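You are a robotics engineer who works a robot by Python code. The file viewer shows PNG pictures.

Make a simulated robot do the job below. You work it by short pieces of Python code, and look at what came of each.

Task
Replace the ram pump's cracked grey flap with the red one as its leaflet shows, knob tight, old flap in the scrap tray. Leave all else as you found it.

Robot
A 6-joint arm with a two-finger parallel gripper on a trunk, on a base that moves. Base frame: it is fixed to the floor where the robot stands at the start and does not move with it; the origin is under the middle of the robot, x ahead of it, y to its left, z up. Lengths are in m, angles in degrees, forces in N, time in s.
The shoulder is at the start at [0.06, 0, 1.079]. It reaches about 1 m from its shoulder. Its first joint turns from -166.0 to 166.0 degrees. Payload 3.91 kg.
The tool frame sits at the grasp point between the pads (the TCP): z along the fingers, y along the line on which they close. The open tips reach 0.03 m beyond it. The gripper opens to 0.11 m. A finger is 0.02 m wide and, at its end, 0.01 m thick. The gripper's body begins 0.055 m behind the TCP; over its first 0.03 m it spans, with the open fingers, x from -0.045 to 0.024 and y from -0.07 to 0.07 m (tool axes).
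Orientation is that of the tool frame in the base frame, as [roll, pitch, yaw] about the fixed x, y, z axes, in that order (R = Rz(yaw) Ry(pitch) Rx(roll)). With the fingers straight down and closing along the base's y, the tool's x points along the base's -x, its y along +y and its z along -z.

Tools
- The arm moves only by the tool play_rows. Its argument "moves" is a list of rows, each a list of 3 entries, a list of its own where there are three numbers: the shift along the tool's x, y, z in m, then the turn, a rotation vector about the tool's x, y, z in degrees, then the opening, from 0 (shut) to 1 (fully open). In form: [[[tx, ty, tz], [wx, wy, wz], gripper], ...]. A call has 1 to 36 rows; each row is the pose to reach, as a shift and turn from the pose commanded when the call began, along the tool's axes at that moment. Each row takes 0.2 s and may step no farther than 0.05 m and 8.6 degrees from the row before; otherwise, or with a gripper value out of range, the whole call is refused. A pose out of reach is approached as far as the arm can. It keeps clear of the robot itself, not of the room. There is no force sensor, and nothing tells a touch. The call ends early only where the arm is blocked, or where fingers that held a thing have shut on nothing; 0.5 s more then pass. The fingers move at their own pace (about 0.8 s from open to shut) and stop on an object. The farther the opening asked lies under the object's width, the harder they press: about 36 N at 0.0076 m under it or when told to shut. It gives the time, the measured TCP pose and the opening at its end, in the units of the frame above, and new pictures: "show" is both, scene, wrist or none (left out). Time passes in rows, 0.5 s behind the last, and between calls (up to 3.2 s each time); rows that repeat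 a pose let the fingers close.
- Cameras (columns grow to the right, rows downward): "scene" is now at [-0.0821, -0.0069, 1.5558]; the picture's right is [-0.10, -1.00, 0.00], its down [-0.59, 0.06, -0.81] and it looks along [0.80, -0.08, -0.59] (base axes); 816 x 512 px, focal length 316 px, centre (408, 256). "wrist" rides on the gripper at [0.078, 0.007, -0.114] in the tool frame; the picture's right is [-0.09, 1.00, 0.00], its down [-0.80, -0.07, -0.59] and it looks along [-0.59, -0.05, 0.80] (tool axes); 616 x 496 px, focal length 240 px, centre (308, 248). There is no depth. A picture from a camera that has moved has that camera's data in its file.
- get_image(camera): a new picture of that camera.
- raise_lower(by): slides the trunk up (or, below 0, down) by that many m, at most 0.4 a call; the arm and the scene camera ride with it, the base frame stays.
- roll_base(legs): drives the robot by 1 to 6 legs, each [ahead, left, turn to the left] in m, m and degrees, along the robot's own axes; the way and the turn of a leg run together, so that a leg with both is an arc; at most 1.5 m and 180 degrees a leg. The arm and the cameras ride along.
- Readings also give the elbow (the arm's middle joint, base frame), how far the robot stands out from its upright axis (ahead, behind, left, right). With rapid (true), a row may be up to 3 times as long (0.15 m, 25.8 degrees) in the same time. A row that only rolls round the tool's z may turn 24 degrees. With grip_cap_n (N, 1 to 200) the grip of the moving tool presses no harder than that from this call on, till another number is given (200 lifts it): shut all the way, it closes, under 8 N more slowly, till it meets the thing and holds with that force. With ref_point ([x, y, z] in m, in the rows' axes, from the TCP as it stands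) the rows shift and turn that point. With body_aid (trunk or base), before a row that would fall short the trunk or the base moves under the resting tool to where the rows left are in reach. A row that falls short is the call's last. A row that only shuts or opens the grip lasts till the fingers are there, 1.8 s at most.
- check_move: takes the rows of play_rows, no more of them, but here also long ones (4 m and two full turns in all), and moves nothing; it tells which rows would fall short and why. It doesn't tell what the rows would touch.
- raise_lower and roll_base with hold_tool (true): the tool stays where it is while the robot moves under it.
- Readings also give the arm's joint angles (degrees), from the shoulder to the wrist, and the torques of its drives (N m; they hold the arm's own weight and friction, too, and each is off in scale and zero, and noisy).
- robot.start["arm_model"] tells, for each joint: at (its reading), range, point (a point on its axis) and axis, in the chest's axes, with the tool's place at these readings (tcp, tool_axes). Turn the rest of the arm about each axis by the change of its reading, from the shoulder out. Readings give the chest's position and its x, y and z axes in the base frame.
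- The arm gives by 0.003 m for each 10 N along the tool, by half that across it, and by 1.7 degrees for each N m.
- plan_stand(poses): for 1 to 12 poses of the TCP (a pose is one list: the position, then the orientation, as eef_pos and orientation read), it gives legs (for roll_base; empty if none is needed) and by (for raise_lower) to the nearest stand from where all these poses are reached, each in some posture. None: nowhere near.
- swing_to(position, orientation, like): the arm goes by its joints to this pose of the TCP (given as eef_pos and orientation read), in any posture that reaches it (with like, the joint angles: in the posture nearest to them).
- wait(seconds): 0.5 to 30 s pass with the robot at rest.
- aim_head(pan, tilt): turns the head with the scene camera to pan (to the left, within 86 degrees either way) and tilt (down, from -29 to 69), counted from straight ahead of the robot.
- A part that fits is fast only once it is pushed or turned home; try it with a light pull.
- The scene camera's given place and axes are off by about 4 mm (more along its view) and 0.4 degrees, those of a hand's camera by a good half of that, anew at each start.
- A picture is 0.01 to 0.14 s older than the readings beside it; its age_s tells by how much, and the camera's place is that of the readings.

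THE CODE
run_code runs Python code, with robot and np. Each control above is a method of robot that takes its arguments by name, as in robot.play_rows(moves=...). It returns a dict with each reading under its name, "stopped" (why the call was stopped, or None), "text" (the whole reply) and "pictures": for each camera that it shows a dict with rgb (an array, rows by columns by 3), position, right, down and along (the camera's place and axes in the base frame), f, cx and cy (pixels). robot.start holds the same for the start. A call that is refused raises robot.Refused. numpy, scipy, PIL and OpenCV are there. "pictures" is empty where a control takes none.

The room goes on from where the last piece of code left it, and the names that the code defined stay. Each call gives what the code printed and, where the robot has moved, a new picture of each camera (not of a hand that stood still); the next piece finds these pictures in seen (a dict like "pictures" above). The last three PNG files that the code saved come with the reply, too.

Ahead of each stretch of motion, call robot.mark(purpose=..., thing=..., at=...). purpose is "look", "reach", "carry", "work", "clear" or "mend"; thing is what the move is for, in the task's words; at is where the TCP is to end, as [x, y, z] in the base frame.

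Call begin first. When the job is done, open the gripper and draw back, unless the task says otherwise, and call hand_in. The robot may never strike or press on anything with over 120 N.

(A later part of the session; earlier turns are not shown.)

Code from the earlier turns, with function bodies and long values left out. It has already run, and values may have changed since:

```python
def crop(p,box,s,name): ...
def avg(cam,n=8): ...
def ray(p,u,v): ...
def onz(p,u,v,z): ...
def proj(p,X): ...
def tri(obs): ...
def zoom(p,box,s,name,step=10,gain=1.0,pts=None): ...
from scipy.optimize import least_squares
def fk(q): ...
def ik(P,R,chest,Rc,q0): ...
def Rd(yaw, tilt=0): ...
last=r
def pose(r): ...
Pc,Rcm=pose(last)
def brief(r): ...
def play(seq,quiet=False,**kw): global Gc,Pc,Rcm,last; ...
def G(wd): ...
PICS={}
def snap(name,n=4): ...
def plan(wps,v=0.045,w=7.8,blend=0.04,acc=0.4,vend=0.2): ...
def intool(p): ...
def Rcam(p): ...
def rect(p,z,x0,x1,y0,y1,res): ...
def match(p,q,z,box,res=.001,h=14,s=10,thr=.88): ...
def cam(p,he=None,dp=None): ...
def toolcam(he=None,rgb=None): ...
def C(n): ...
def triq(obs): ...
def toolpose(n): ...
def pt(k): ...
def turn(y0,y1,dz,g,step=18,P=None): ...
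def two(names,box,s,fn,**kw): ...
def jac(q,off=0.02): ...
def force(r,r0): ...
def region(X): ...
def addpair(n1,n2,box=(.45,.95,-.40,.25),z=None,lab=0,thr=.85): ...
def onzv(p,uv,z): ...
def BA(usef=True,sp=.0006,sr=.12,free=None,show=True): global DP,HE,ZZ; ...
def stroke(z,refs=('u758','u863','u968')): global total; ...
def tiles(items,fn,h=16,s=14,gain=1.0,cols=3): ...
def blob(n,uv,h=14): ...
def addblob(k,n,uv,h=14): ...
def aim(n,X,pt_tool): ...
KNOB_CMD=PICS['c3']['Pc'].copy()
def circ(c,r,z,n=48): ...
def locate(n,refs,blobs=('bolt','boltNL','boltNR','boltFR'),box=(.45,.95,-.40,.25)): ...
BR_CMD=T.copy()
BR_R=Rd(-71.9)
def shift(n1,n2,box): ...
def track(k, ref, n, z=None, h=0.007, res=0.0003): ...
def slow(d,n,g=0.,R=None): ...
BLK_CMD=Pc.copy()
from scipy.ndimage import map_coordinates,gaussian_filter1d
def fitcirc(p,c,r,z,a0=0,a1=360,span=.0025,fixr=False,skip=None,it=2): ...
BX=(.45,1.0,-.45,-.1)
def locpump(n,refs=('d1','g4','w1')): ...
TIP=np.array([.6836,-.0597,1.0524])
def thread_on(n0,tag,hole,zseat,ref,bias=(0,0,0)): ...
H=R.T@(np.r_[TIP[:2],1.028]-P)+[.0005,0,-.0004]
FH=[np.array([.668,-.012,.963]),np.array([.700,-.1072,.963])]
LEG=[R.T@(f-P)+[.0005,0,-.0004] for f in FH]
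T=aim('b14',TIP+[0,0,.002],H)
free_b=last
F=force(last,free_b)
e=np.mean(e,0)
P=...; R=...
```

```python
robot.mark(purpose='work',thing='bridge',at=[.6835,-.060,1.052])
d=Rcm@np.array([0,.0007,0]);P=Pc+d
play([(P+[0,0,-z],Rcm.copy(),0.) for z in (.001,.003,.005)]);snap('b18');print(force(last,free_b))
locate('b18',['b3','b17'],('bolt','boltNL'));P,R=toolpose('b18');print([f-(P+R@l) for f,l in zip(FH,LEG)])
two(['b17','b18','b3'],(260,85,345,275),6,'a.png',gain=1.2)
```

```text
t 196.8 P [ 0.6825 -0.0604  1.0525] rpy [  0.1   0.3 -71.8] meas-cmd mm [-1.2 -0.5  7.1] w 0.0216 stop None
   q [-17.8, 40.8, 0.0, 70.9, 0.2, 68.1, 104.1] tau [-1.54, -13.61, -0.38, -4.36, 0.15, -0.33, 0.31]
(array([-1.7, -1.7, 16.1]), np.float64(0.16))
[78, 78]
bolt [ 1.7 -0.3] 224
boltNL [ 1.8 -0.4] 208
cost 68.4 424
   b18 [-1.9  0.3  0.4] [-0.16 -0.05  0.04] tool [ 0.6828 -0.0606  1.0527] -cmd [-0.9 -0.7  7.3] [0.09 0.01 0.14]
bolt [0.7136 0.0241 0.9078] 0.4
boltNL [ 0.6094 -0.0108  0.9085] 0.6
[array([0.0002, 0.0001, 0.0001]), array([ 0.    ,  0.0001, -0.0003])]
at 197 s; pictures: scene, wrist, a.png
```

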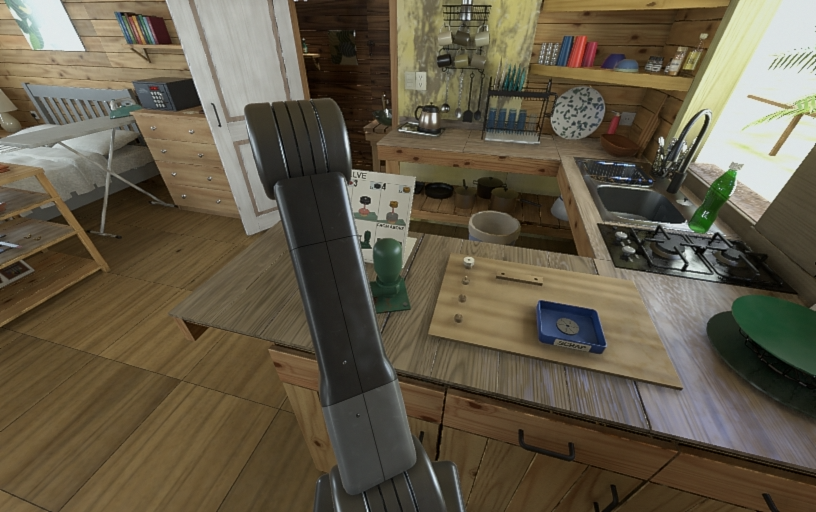

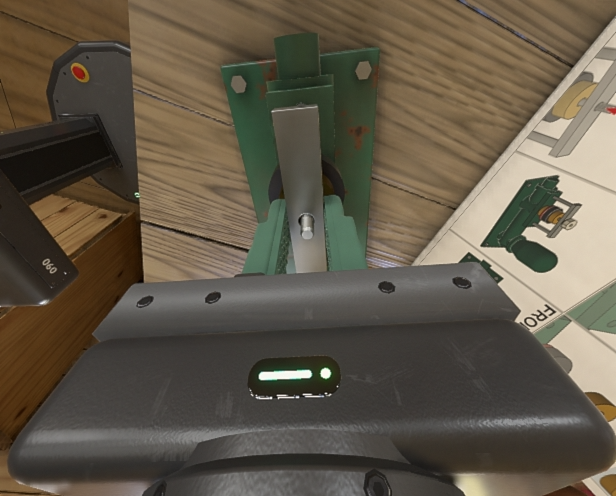

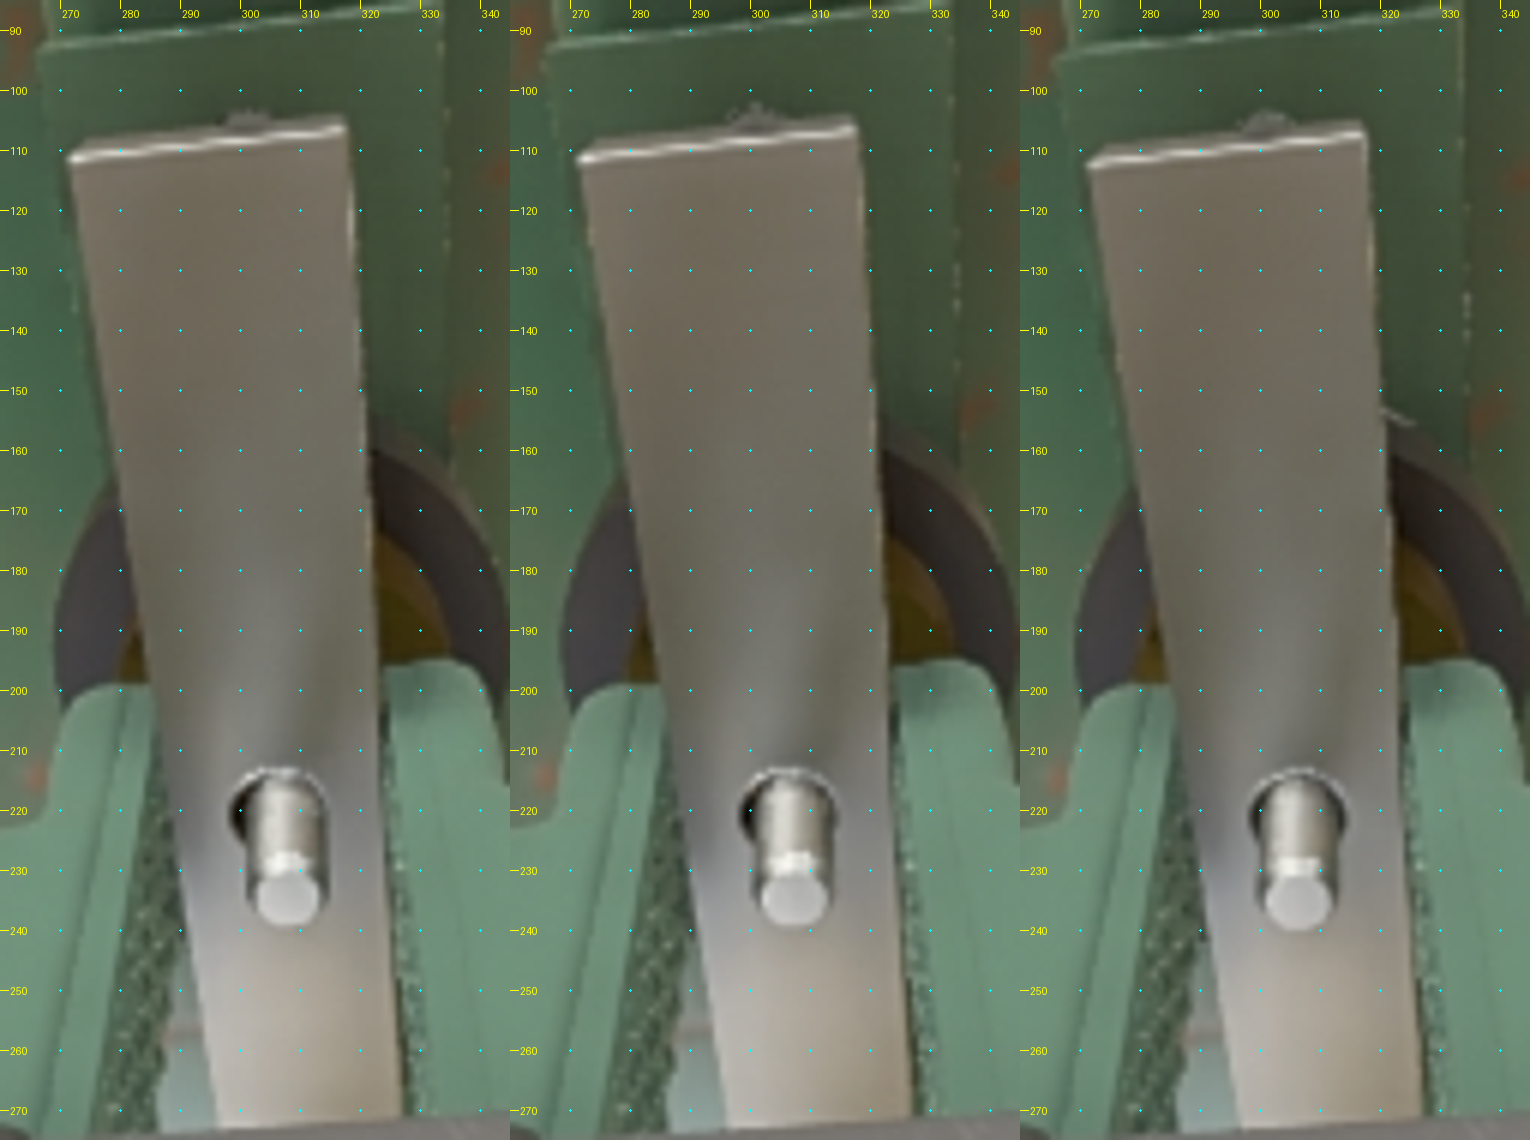

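```python
play([(np.r_[Pc[:2],z],Rcm.copy(),0.) for z in (1.049,1.053,1.0548)]);snap('b19');print(force(last,free_b))
locate('b19',['b3','b18'],('bolt','boltNL'));P,R=toolpose('b19');print([f-(P+R@l) for f,l in zip(FH,LEG)])
two(['b18','b19'],(280,195,335,250),10,'a.png',gain=1.2)
```

```text
t 197.8 P [ 0.6837 -0.0618  1.0546] rpy [ -0.1   0.2 -72. ] meas-cmd mm [ 0.  -1.9 -0.2] w 0.0216 stop None
   q [-17.7, 40.5, 0.0, 70.8, 0.3, 68.7, 104.1] tau [-0.27, -23.23, -0.15, -8.78, -0.83, 0.31, 0.19]
(array([ 0.5,  0.3, -1.2]), np.float64(0.04))
[75, 71]
bolt [-0.9  1.1] 223
boltNL [-0.4  0.7] 206
cost 75.8 408
   b19 [0.  0.7 0.4] [-0.   -0.05  0.15] tool [ 0.6832 -0.0614  1.055 ] -cmd [-0.5 -1.5  0.2] [0.11 0.2  0.16]
bolt [0.7136 0.024  0.9078] 0.4
boltNL [ 0.6094 -0.0108  0.9085] 0.6
[array([ 0.0001,  0.0009, -0.0022]), array([-0.0001,  0.0008, -0.0025])]
at 198 s; pictures: scene, wrist, a.png
```

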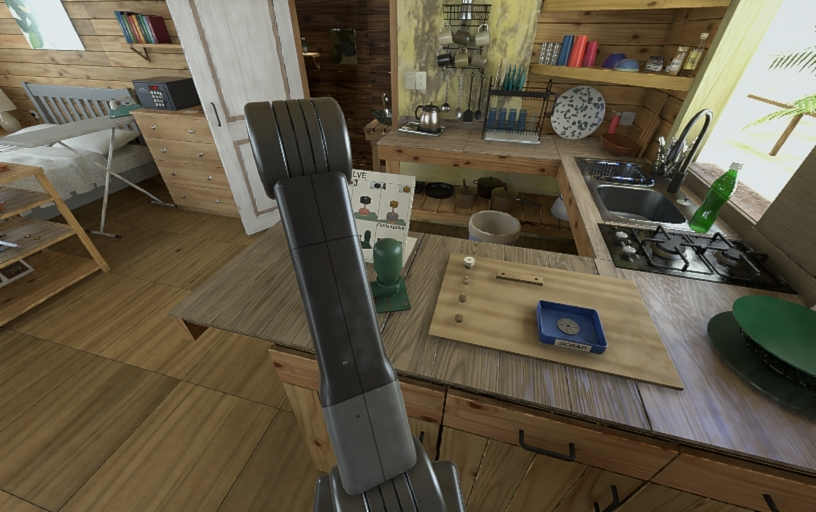

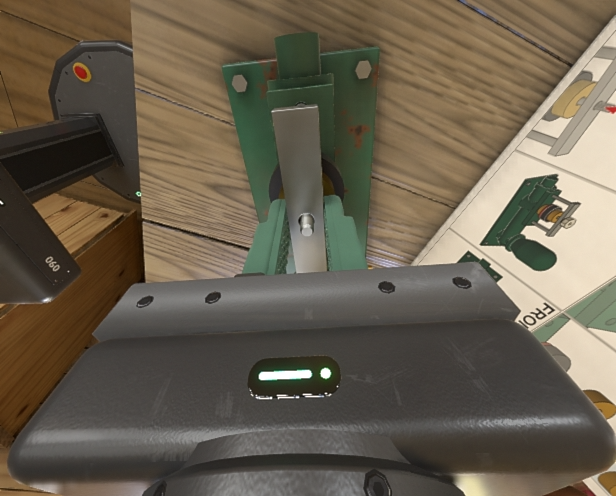

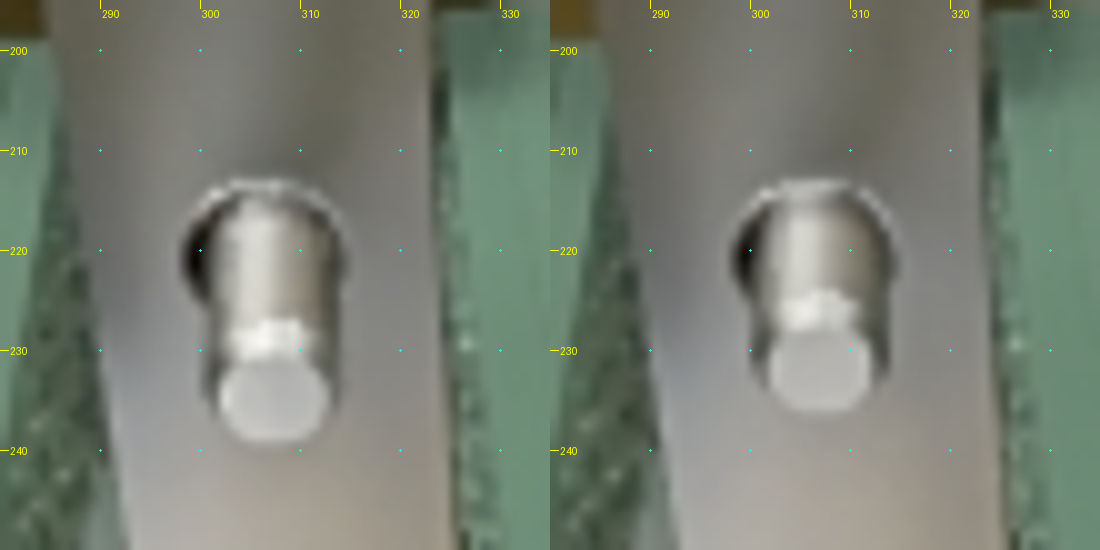

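```python
XY=np.array([.6838,-.0595])
play(plan([([*XY,1.080],None,0.)],v=.009));snap('b20');free_b=last
locate('b20',['b15','b14'],('bolt','boltNL'))
P,R=toolpose('b20');eh=TIP-(P+R@H);e=[f-(P+R@l) for f,l in zip(FH,LEG)];print('hole',eh,'legs',e)
e=(eh+np.mean(e,0))/2
play(plan([([*(Pc+e)[:2],1.0785],None,0.),([*(Pc+e)[:2],1.0535],None,0.)],v=.005,blend=0));snap('b21');print(force(last,free_b))
locate('b21',['b3','b18'],('bolt','boltNL'));P,R=toolpose('b21');print('hole',TIP-(P+R@H),[f-(P+R@l) for f,l in zip(FH,LEG)])
two(['b21','b3'],(280,195,335,250),10,'a.png',gain=1.2)
```

```text
t 199.2 P [ 0.6835 -0.0614  1.0798] rpy [  0.    0.2 -72. ] meas-cmd mm [-0.3 -1.9 -0.2] w 0.0216 stop None
   q [-17.8, 39.0, 0.0, 68.9, 0.2, 72.0, 104.2] tau [-1.03, -21.62, -0.42, -9.13, -0.83, 0.21, 0.3]
[66, 78]
bolt [-0.8  2.1] 184
boltNL [-0.3  1.9] 171
cost 72.1 408
   b20 [-0.1  0.9  0.2] [ 0.16 -0.01  0.03] tool [ 0.6834 -0.0605  1.0801] -cmd [-0.4 -1.   0.1] [0.18 0.15 0.12]
bolt [0.7135 0.024  0.9078] 0.4
boltNL [ 0.6094 -0.0108  0.9086] 0.6
hole [ 0.0001 -0.0002 -0.0031] legs [array([-0.0002, -0.0002, -0.0274]), array([-0.0003, -0.0002, -0.0276])]
t 200.8 P [ 0.6835 -0.0603  1.0531] rpy [  0.    0.2 -72. ] meas-cmd mm [-0.2 -0.6 -0.4] w 0.0216 stop None
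   q [-17.8, 40.7, 0.0, 70.8, 0.3, 68.5, 104.1] tau [-0.52, -22.82, -0.33, -8.48, -0.88, 0.18, 0.24]
(array([ 0.1,  0.5, -0.3]), np.float64(-0.06))
[77, 72]
bolt [-1.2 -1.3] 223
boltNL [-1.  -1.6] 206
cost 76.7 422
   b21 [ 0.4 -0.   0.6] [-0.17 -0.13  0.15] tool [ 0.6834 -0.0603  1.0536] -cmd [-0.3 -0.6  0.1] [0.04 0.13 0.17]
bolt [0.7135 0.024  0.9078] 0.4
boltNL [ 0.6094 -0.0108  0.9086] 0.6
hole [ 0.0001 -0.0003  0.0235] [array([-0.0002, -0.0001, -0.0007]), array([-0.0004, -0.0002, -0.0011])]
at 201 s; pictures: scene, wrist, a.png
```

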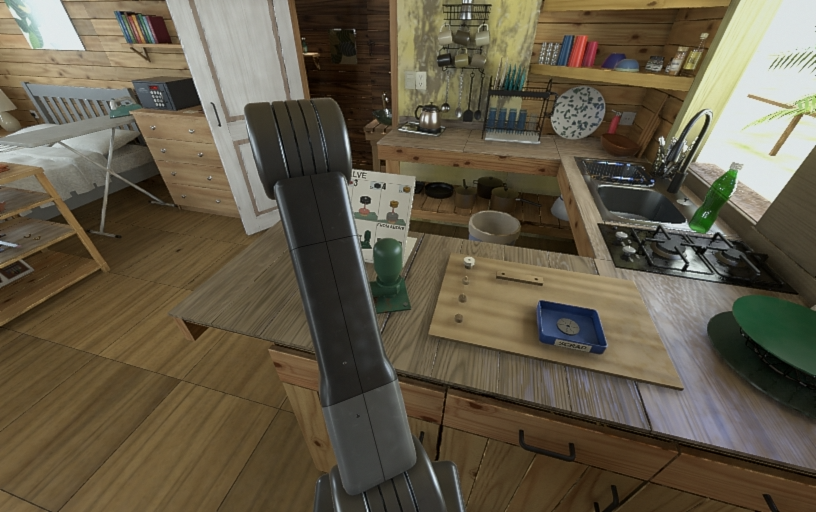

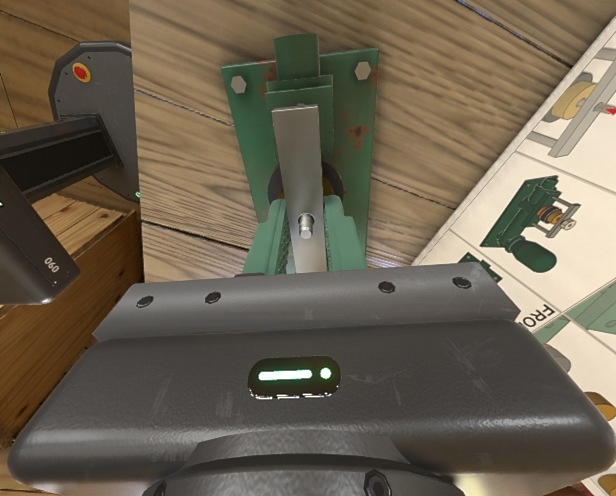

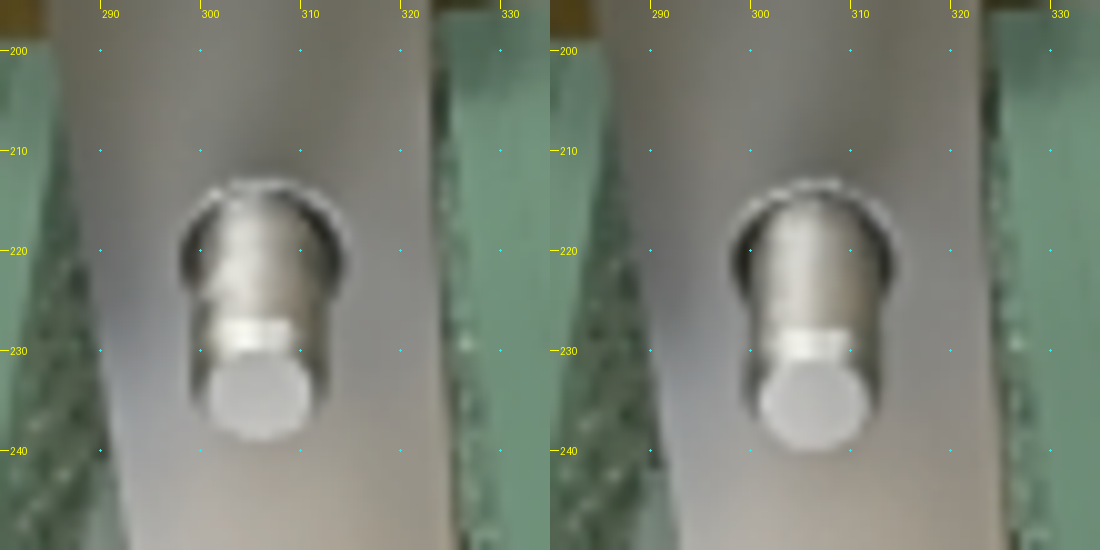

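```python
play([(np.r_[Pc[:2],z],Rcm.copy(),0.) for z in (1.051,1.047,1.043,1.040)]);snap('b22');print(force(last,free_b))
locate('b22',['b3','b21'],('bolt','boltNL'));P,R=toolpose('b22');print([f-(P+R@l) for f,l in zip(FH,LEG)])
robot.mark(purpose='clear',thing='bridge',at=[.6835,-.060,1.11])
play([(np.r_[Pc[:2],z],Rcm.copy(),g) for z,g in ((1.046,0.),(1.051,0.),(1.052,G(.03)),(1.052,G(.046)),(1.052,G(.046)))]);snap('b23')
locate('b23',['b2','b21'],('bolt','boltNL'))
two(['b22','b23','b2'],(260,85,345,275),6,'a.png',gain=1.2)
```

```text
t 201.7 P [ 0.6831 -0.0596  1.0523] rpy [  0.3   0.2 -71.9] meas-cmd mm [-0.6  0.1 12.3] w 0.0216 stop None
   q [-17.8, 40.8, 0.0, 71.1, 0.1, 67.6, 104.2] tau [-0.39, -8.21, -0.66, 0.45, 0.45, 0.33, 0.33]
(array([ 0.1,  1.7, 26.2]), np.float64(0.03))
[75, 67]
bolt [0.5 1.7] 226
boltNL [0.8 1.2] 209
cost 73.1 412
   b22 [-0.8  0.9 -0. ] [0.02 0.02 0.11] tool [ 0.6828 -0.0606  1.0528] -cmd [-0.9 -0.9 12.8] [ 0.29 -0.32  0.12]
bolt [0.7135 0.024  0.9078] 0.4
boltNL [ 0.6094 -0.0108  0.9086] 0.6
[array([-0.0003, -0.0002,  0.    ]), array([-0.0004, -0.0002, -0.0003])]
t 203.2 P [ 0.6826 -0.061   1.0528] rpy [ -0.1   0.1 -71.9] meas-cmd mm [-1.1 -1.3  0.8] w 0.0458 stop None
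   q [-17.8, 40.7, 0.0, 70.9, 0.2, 68.3, 104.1] tau [-1.19, -21.11, -0.74, -7.74, -0.65, 0.17, 0.22]
[62, 62]
bolt [-0.3  0.6] 224
boltNL [0.1 0.4] 208
cost 62.8 380
   b23 [-0.5  0.5  0.5] [-0.04 -0.1   0.03] tool [ 0.6836 -0.0608  1.0529] -cmd [-0.1 -1.1  0.9] [0.07 0.11 0.17]
bolt [0.7135 0.024  0.9078] 0.4
boltNL [ 0.6094 -0.0108  0.9086] 0.6
at 203 s; pictures: scene, wrist, a.png
```

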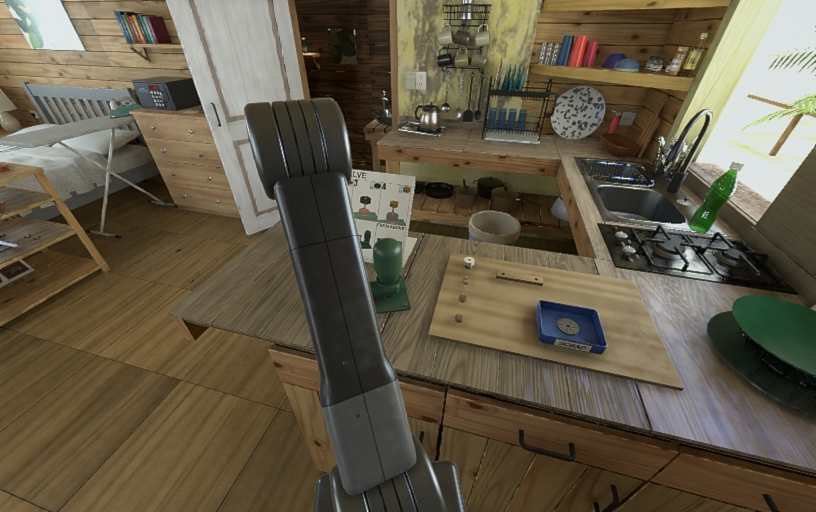

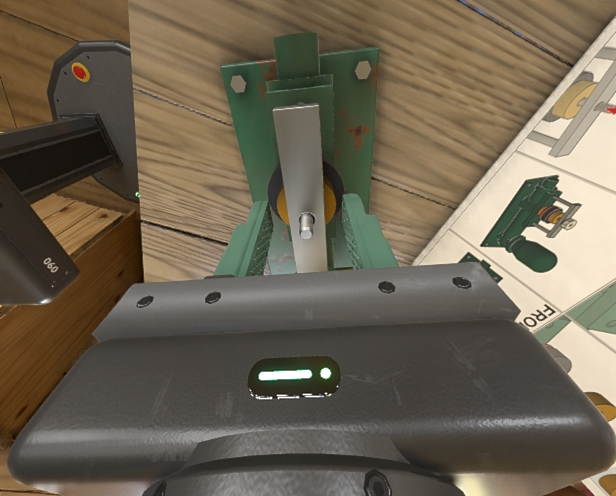

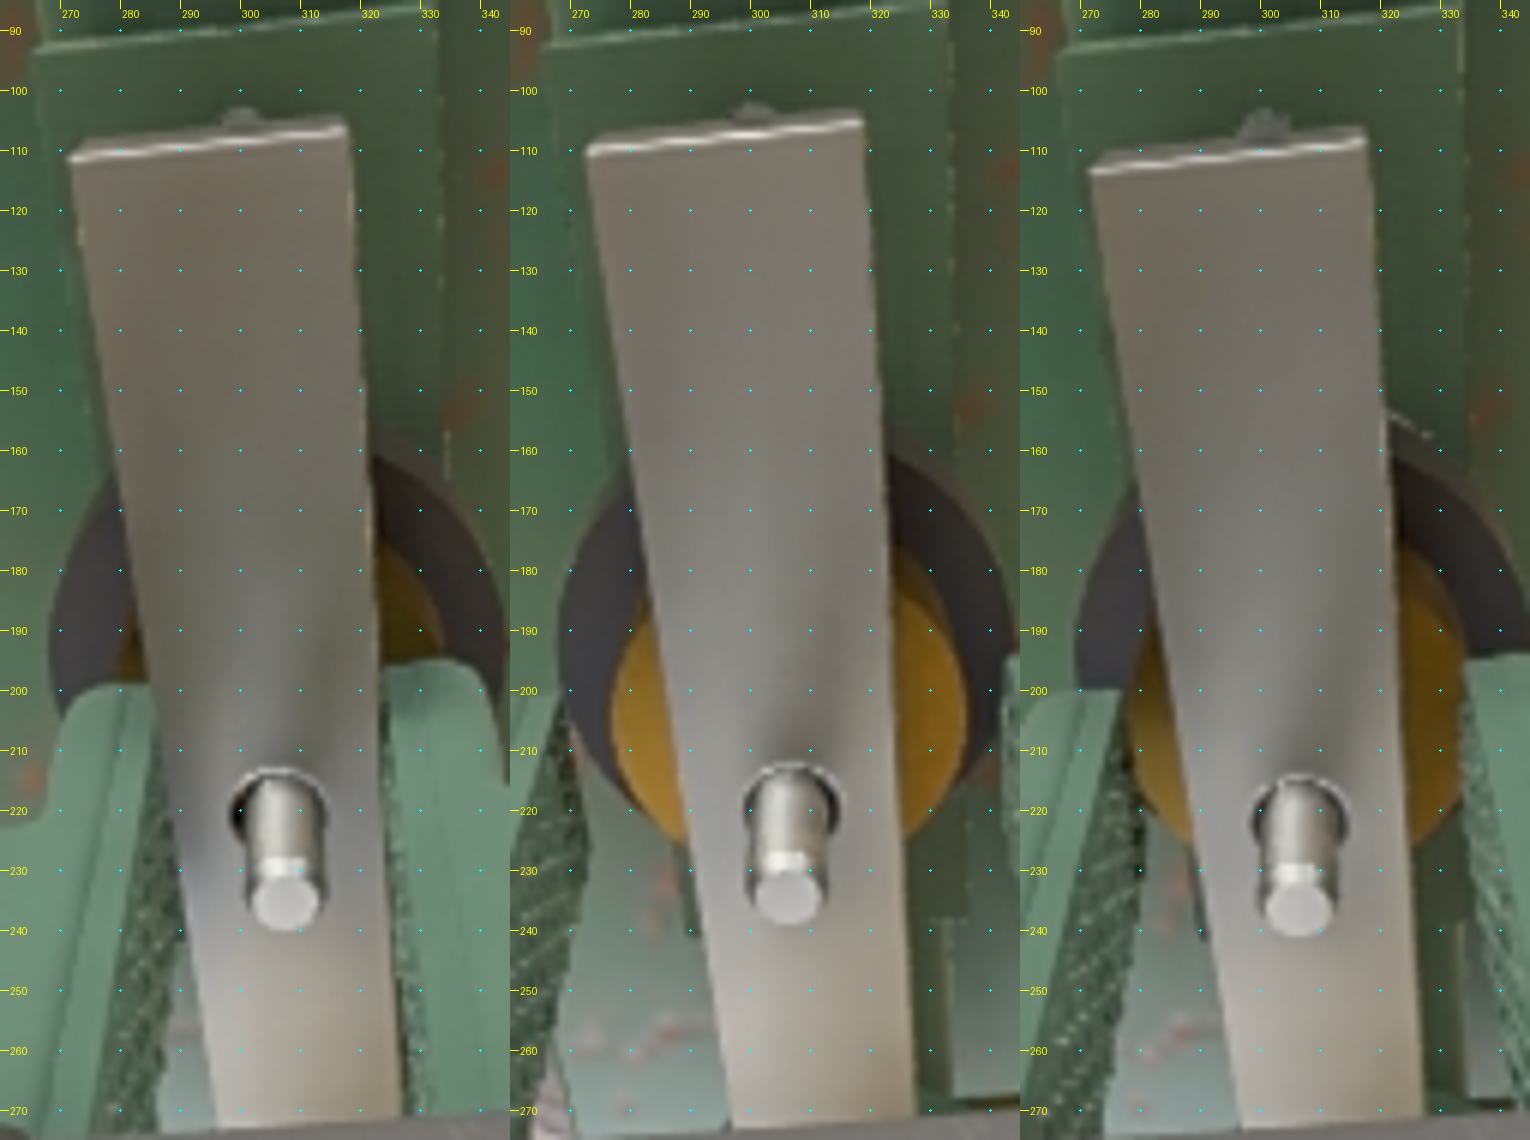

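```python
robot.mark(purpose='reach',thing='knob',at=KNOB_CMD.tolist())
play(plan([([Pc[0],Pc[1],1.09],None,None,.03),([Pc[0],Pc[1],1.165],Rd(-55),None),([.79,-.30,1.16],Rd(20),G(.05)),([.8905,-.4255,1.07],Rd(80),None),([.8905,-.4255,.995],Rd(90),None,.022)],blend=.035));a=snap('n1')
locate('n1',['c2','c3','c1'],('hL','hR'),box=BX)
zoom(a,(248,140,365,275),7,'a.png')
S6=avg('scene',4);zoom(S6,(300,235,420,325),10,'b.png',gain=1.4)
```

```text
t 209.6 P [ 0.8905 -0.4247  0.9945] rpy [ 0.4 -0.2 90.1] meas-cmd mm [ 0.   0.8 -0.5] w 0.0487 stop None
   q [18.8, 65.5, 0.0, 32.8, 0.1, 81.9, -94.4] tau [-1.03, -28.98, -0.66, -9.17, -0.77, 0.29, 0.27]
[0, 0, 0]
cost 0.0 6
   n1 [0. 0. 0.] [0. 0. 0.] tool [ 0.8896 -0.423   0.9943] -cmd [-0.9  2.5 -0.7] [0.16 0.24 0.12]
at 210 s; pictures: scene, wrist, a.png, b.png
```

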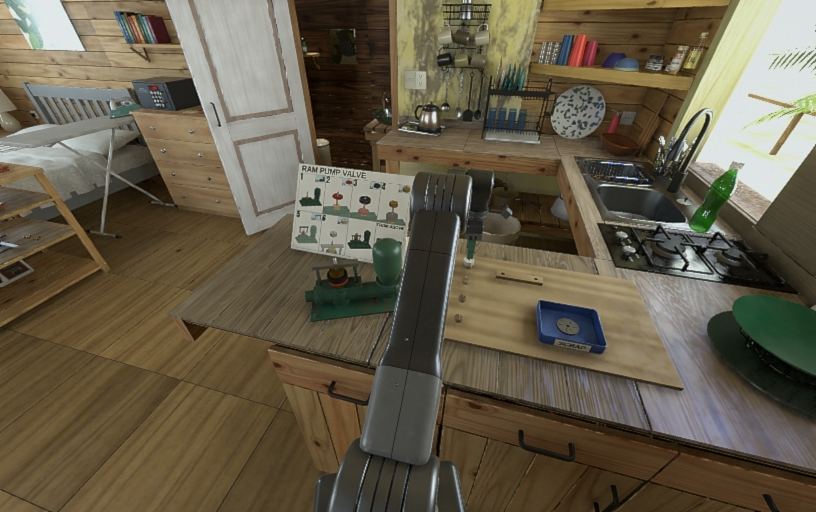

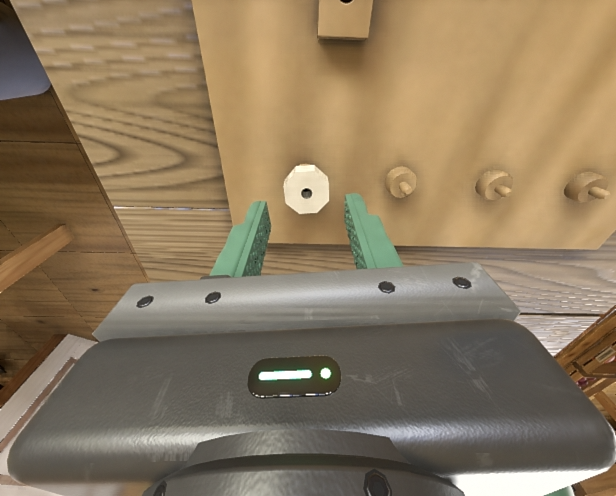

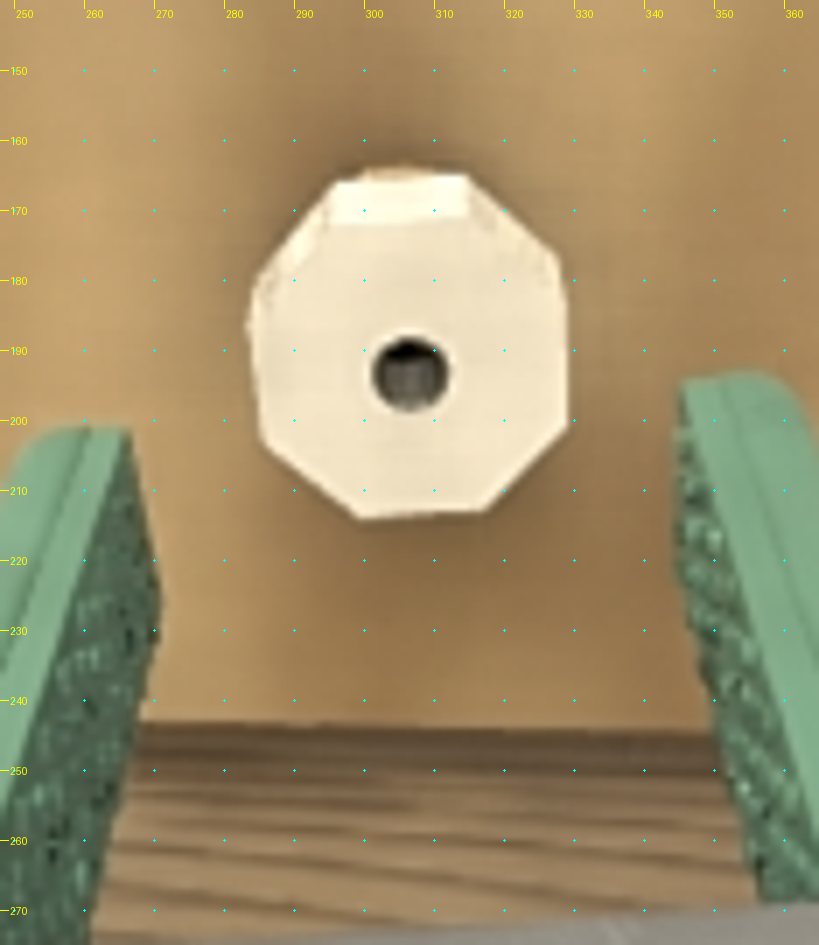

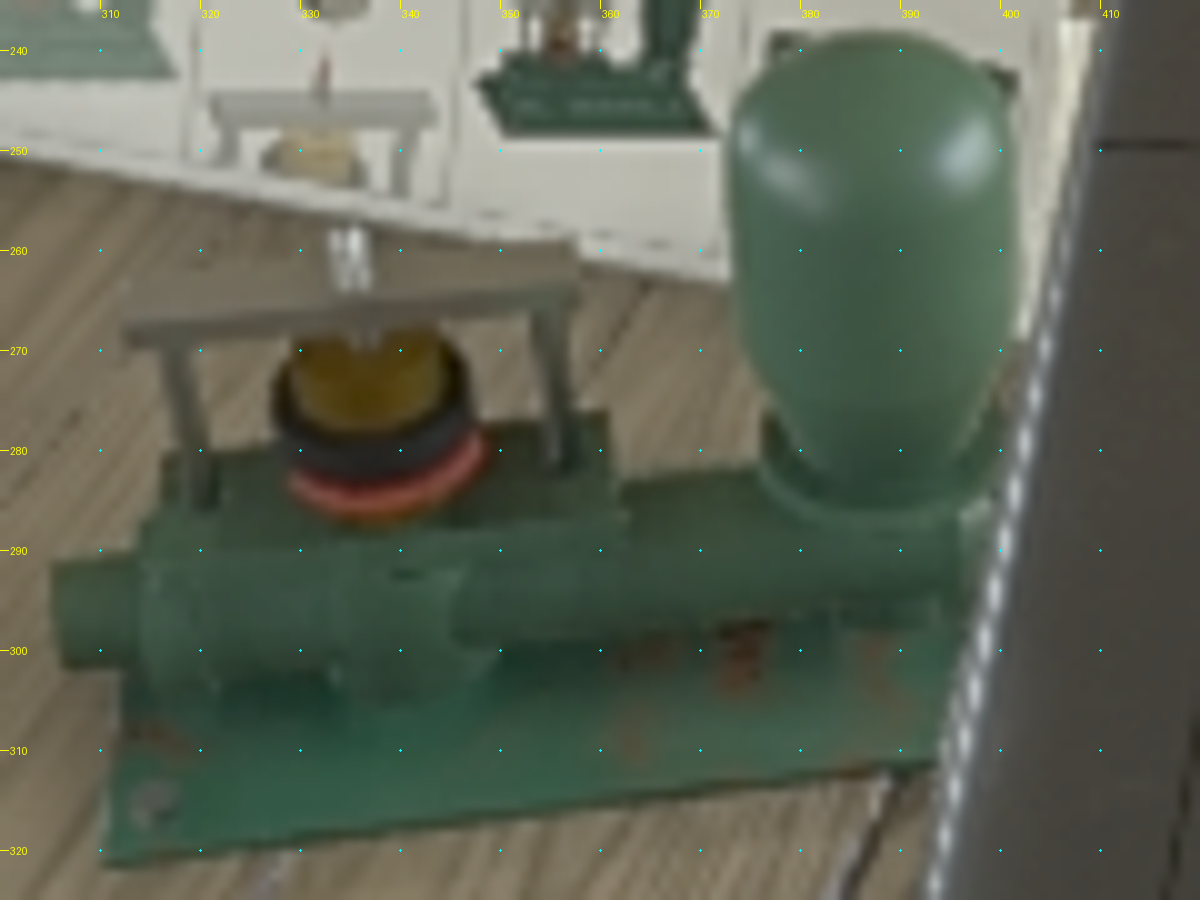

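```python
def fitoct(n,z0,c0=(0,0),sides=(135,180,225,90,270)):
    # top face of the knob in the tool frame: centre, turn and apothem at depth z0
    p=toolcam(rgb=PICS[n]['rgb']);I=p['rgb'].astype(float);Q=[]
    for a in sides:
        nn=np.array([np.cos(np.radians(a)),np.sin(np.radians(a))]);tt=np.array([-nn[1],nn[0]])
        for s in np.linspace(-.0045,.0045,9):
            rs=np.linspace(.0149,.0183,51);W=np.array(c0)+s*tt+np.outer(rs,nn);uv=proj(p,np.c_[W,np.full(51,z0)])-.5
            v=np.array([map_coordinates(I[...,k],[uv[:,1],uv[:,0]],order=1) for k in range(3)])
            g=np.linalg.norm(gaussian_filter1d(v,6,axis=1,order=1,mode='nearest'),axis=0);Q.append([*W[g.argmax()],np.radians(a)])
    Q=np.array(Q);s=least_squares(lambda x:(Q[:,0]-x[0])*np.cos(Q[:,2]+x[3])+(Q[:,1]-x[1])*np.sin(Q[:,2]+x[3])-x[2],[*c0,.0166,0],loss='cauchy',f_scale=.00015,x_scale=[.001,.001,.001,.1])
    return s.x[:2],round(s.x[2],5),round(np.degrees(s.x[3]),2)
hk,_=blob('n1',(306.5,193.4),9);z0=.9943-.9368;kt=onz(toolcam(),*hk,z0);print(kt,fitoct('n1',z0,kt[:2]),fitoct('k2',.0523,(.0003,.0026)),fitoct('k3',.0177))
T=Pc+Rcm@(kt-[-.0001,.0002,.0182]);print(T)
play(plan([(T,None,G(.046))],v=.02));snap('n2')
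hk,_=blob('n2',(306.2,220),10);print(hk,onz(toolcam(),*hk,.0182),fitoct('n2',.0182),toolpose('n2')[0])
play([(T,Rcm.copy(),0.)]);snap('n3')
robot.mark(purpose='carry',thing='knob',at=[.6835,-.0595,1.078])
play(plan([(T+[0,0,.02],None,0.,.012),(T+[0,0,.11],Rd(105),0.),([.78,-.31,1.17],Rd(150),0.),([.6835,-.0596,1.17],Rd(196),0.),([.6835,-.0596,1.104],Rd(200),0.,.02)],blend=.035));a=snap('n4')
locate('n4',['u968','u1283','k6'],('bolt','boltFR'))
for n in ['c2','n3','n4']:
    hk,_=blob(n,(306.2,220),10);print(n,hk,onz(toolcam(),*hk,.0182),fitoct(n,.0182))
two(['c2','n3','n4'],(258,140,355,265),5,'a.png',gain=1.2)
```

```text
[0.0007 0.0003 0.0575] (array([0.0005, 0.0003]), np.float64(0.01677), np.float64(0.92)) (array([0.0008, 0.0028]), np.float64(0.01683), np.float64(2.17)) (array([ 0.0001, -0.0002]), np.float64(0.01679), np.float64(1.18))
[ 0.8904 -0.4263  0.9557]
t 210.8 P [ 0.89   -0.4276  0.9557] rpy [ 0.4 -0.2 90.1] meas-cmd mm [-0.4 -1.3  0. ] w 0.0458 stop None
   q [19.0, 67.9, 0.0, 34.4, 0.2, 78.0, -94.5] tau [-1.34, -29.53, -0.46, -8.8, -0.7, 0.15, 0.26]
(np.float64(307.3871608884518), np.float64(221.3757273993935)) [-0.0008  0.0007  0.0182] (array([-0.001 ,  0.0006]), np.float64(0.01676), np.float64(0.98)) [ 0.8901 -0.426   0.9543]
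t 212.1 P [ 0.8896 -0.4272  0.9553] rpy [ 0.2 -0.3 90.2] meas-cmd mm [-0.8 -0.9 -0.4] w 0.0347 stop None
   q [19.0, 67.8, 0.0, 34.8, 0.3, 77.6, -94.6] tau [-1.25, -29.76, -0.36, -8.34, -0.65, 0.22, 0.22]
t 217.1 P [ 0.6824 -0.0604  1.1026] rpy [   0.    -0.4 -160. ] meas-cmd mm [-1.1 -0.8 -1.4] w 0.0347 stop None
   q [-17.9, 37.8, 0.0, 66.9, 0.1, 75.5, -167.4] tau [-0.82, -21.15, -0.54, -8.34, -0.59, 0.12, 0.15]
[50, 46, 51]
bolt [-0.2  0.5] 137
boltFR [-0.7  0.8] 154
cost 105.0 376
   n4 [ 0.6  0.4 -0.4] [-0.1   0.03  0.04] tool [ 0.683  -0.0597  1.1033] -cmd [-0.5 -0.1 -0.7] [-0.12  0.42 -0.07]
bolt [0.7135 0.024  0.9078] 0.4
boltFR [ 0.7927 -0.2134  0.9069] 0.4
c2 (np.float64(306.31050457691447), np.float64(219.288959589194)) [0.0008 0.0002 0.0182] (array([0.0003, 0.0002]), np.float64(0.01652), np.float64(0.91))
n3 (np.float64(306.61636250194977), np.float64(221.46416315707378)) [-0.0008  0.0002  0.0182] (array([-0.0009,  0.0002]), np.float64(0.01686), np.float64(1.21))
n4 (np.float64(306.59221001512617), np.float64(221.45679086060028)) [-0.0008  0.0002  0.0182] (array([-0.0011,  0.0002]), np.float64(0.01663), np.float64(1.03))
at 217 s; pictures: scene, wrist, a.png
```

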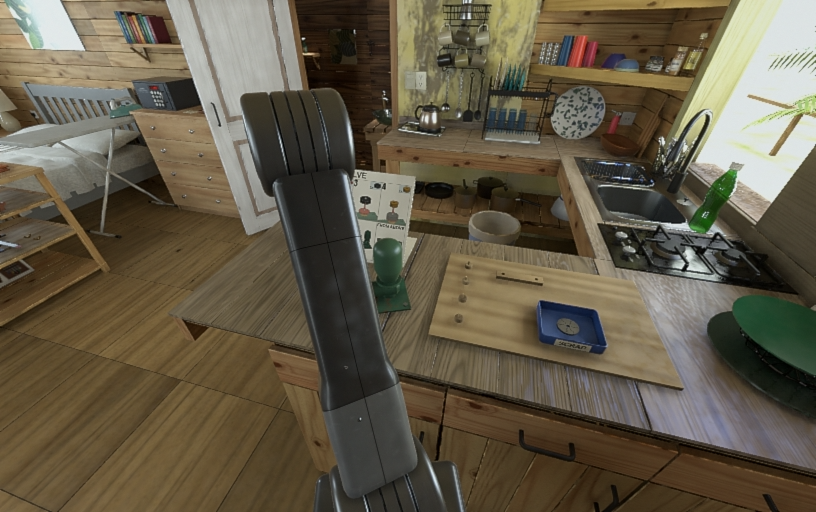

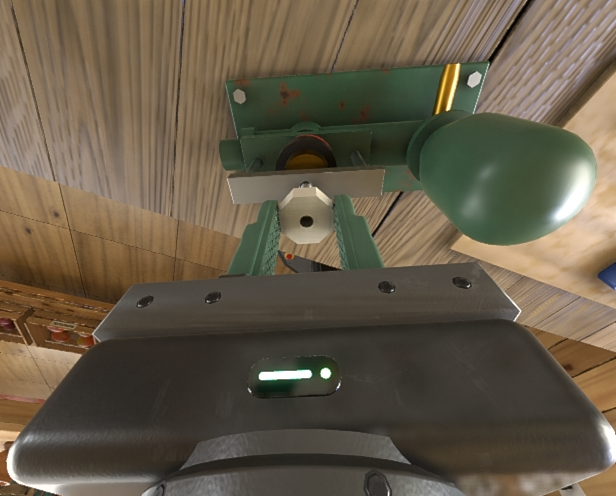

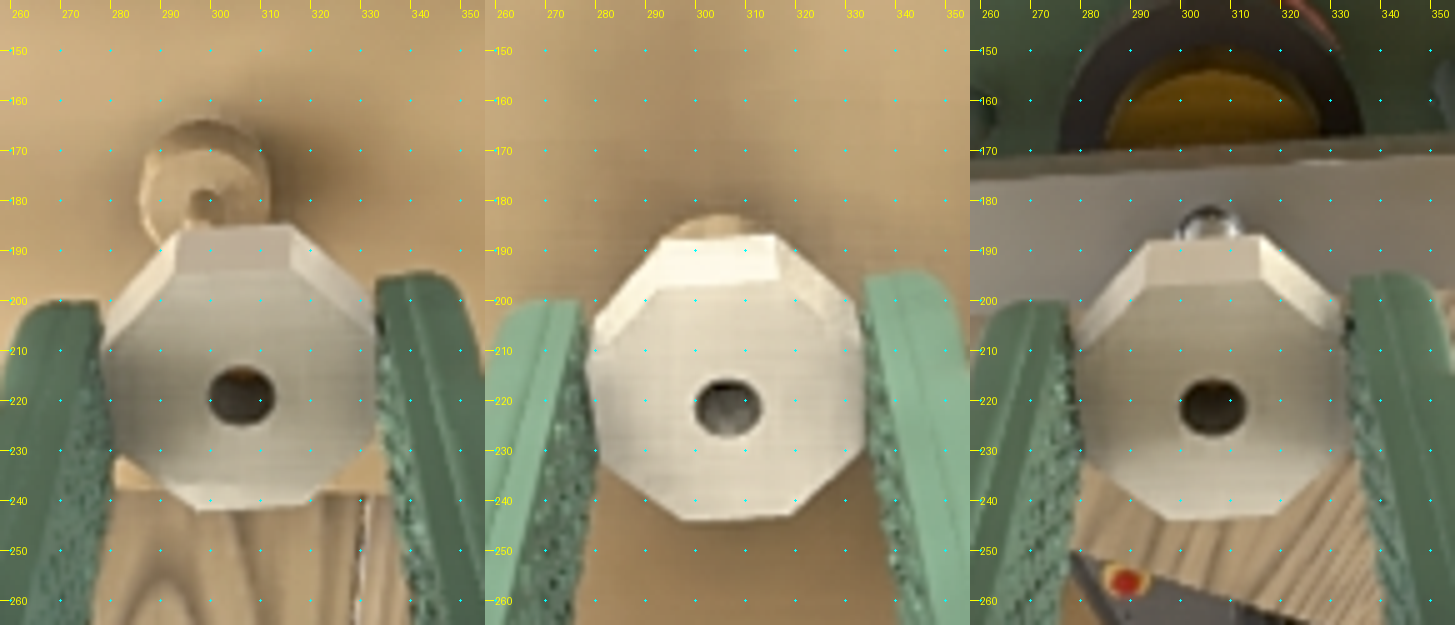

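```python
KH=[-.0005,.0002,.036]
T=aim('n4',TIP+[0,0,.0015],KH);print(T)
play(plan([(T,None,0.)],v=.007));snap('n5');free_n=last
locate('n5',['n4','u968','u1283'],('bolt','boltFR'));e=aim('n5',TIP,KH)-Pc;print('left',e)
if np.linalg.norm(e[:2])<.001:
    P=Pc+[e[0],e[1],0]
    play([(P+[0,0,-z],Rcm.copy(),0.) for z in (.0006,.0025,.005,.008,.011,.013,.0145)]);snap('n6');print(force(last,free_n))
    locate('n6',['u968','u1283'],('bolt','boltFR'))
    two(['n5','n6','u1283'],(258,140,355,265),5,'a.png',gain=1.4)
```

```text
[ 0.6848 -0.0592  1.0906]
t 218.3 P [ 0.6848 -0.0602  1.0905] rpy [   0.    -0.4 -160. ] meas-cmd mm [ 0.  -1.  -0.1] w 0.0347 stop None
   q [-17.8, 38.8, 0.0, 67.6, 0.1, 73.9, -167.5] tau [-0.52, -21.23, -0.57, -8.52, -0.73, 0.23, 0.28]
[40, 48, 47]
bolt [0.6 0.8] 147
boltFR [0.6 0.8] 164
cost 146.9 356
   n5 [ 0.6 -0.  -0.6] [ 0.12  0.05 -0.  ] tool [ 0.6853 -0.06    1.0899] -cmd [ 0.6 -0.8 -0.7] [-0.07  0.45 -0.06]
bolt [0.7135 0.024  0.9078] 0.4
boltFR [ 0.7926 -0.2134  0.9069] 0.5
left [-0.0011  0.0007 -0.0015]
at 218 s; pictures: scene, wrist
```

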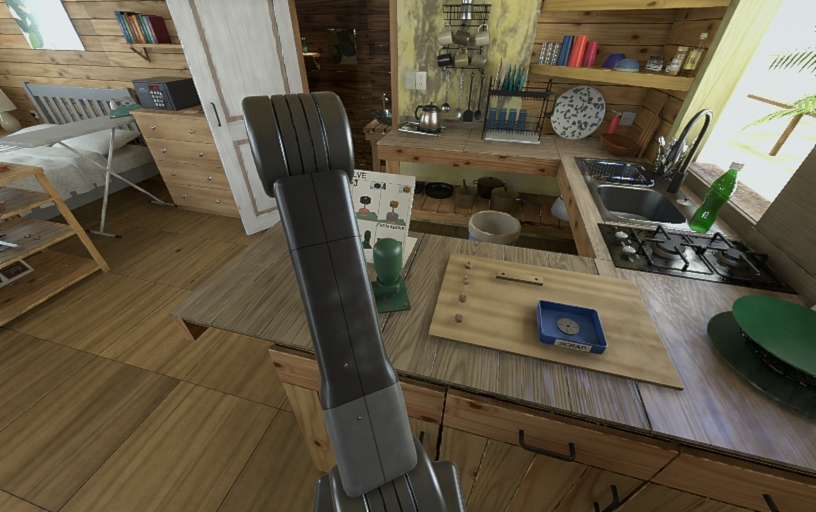

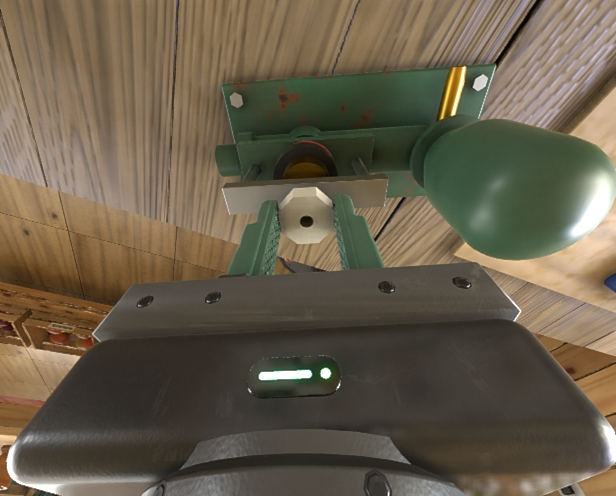

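```python
play(slow([e[0],e[1],-.0005],2));snap('n5b');free_n=last
locate('n5b',['n5','u968','u1283'],('bolt','boltFR'));e=aim('n5b',TIP,KH)-Pc;print('left',e)
if np.linalg.norm(e[:2])<.0008:
    P=Pc+[e[0],e[1],0]
    play([(P+[0,0,-z],Rcm.copy(),0.) for z in (.0006,.0025,.005,.008,.011,.013,.014)]);snap('n6');print(force(last,free_n))
    locate('n6',['u968','u1283'],('bolt','boltFR'))
    two(['n5b','n6','u1283'],(258,140,355,265),5,'a.png',gain=1.4)
```

```text
t 218.8 P [ 0.6841 -0.0587  1.0896] rpy [   0.    -0.4 -160. ] meas-cmd mm [ 0.4 -0.2 -0.5] w 0.0347 stop None
   q [-18.1, 38.7, 0.0, 67.8, 0.1, 73.8, -167.3] tau [-1.12, -21.37, -0.51, -8.16, -0.82, 0.27, 0.22]
[88, 52, 46]
bolt [0.2 0.7] 145
boltFR [0.9 1. ] 165
cost 159.4 446
   n5b [ 0.3  0.2 -1.6] [ 0.06 -0.02  0.05] tool [ 0.6836 -0.0581  1.0901] -cmd [-0.1  0.4 -0.1] [-0.1   0.43 -0.09]
bolt [0.7135 0.024  0.9078] 0.4
boltFR [ 0.7926 -0.2134  0.9069] 0.5
left [ 0.0007 -0.0012 -0.0017]
at 219 s; pictures: scene, wrist
```

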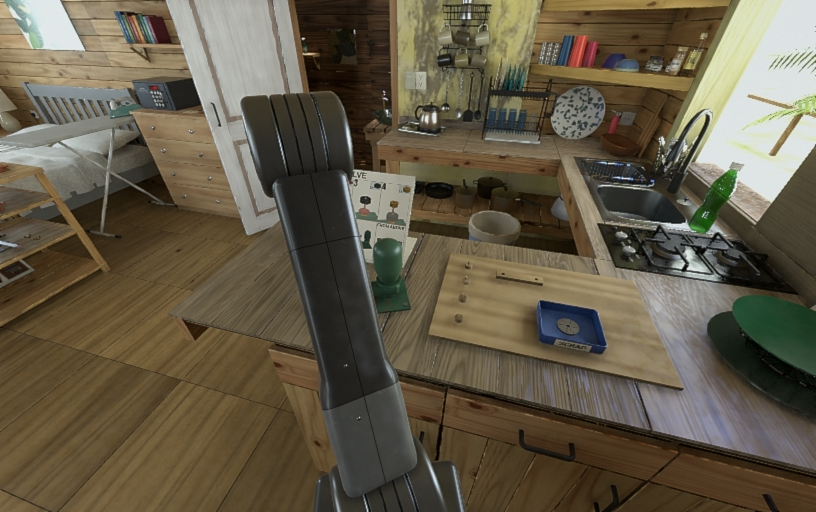

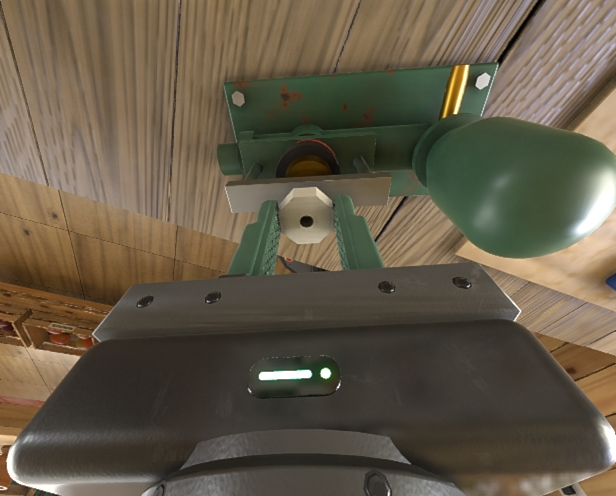

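```python
P0_=Pc.copy();d=np.array([.0004,-.0006,0])
play([(P0_+d*k+[0,0,-z],Rcm.copy(),0.) for k,z in ((.3,.0003),(.7,.0008),(1,.0016),(1,.003),(1,.005),(1,.008),(1,.011),(1,.0135),(1,.0145))]);snap('n6');print(force(last,free_n))
locate('n6',['u968','u1283'],('bolt','boltFR'));print(aim('n6',TIP,KH)-Pc)
two(['n5b','n6','u1283'],(258,140,355,265),5,'a.png',gain=1.5)
```

```text
t 220.8 P [ 0.6831 -0.0595  1.0773] rpy [   0.    -0.4 -160. ] meas-cmd mm [-1.  -0.4  1.7] w 0.0347 stop None
   q [-17.9, 39.5, 0.0, 68.8, 0.1, 72.1, -167.4] tau [0.24, -18.62, -0.24, -6.4, -0.52, 0.06, 0.17]
(array([-1. ,  0.2,  5.8]), np.float64(-0.05))
[80, 75]
bolt [ 1.  -0.3] 157
boltFR [ 0.9 -0.1] 179
cost 127.5 404
   n6 [-0.5  0.5  0.1] [0.06 0.   0.03] tool [ 0.6836 -0.0595  1.0772] -cmd [-0.5 -0.4  1.6] [-0.1   0.39 -0.08]
bolt [0.7135 0.024  0.9078] 0.4
boltFR [ 0.7926 -0.2134  0.9068] 0.5
[0.0006 0.0002 0.0112]
at 221 s; pictures: scene, wrist, a.png
```

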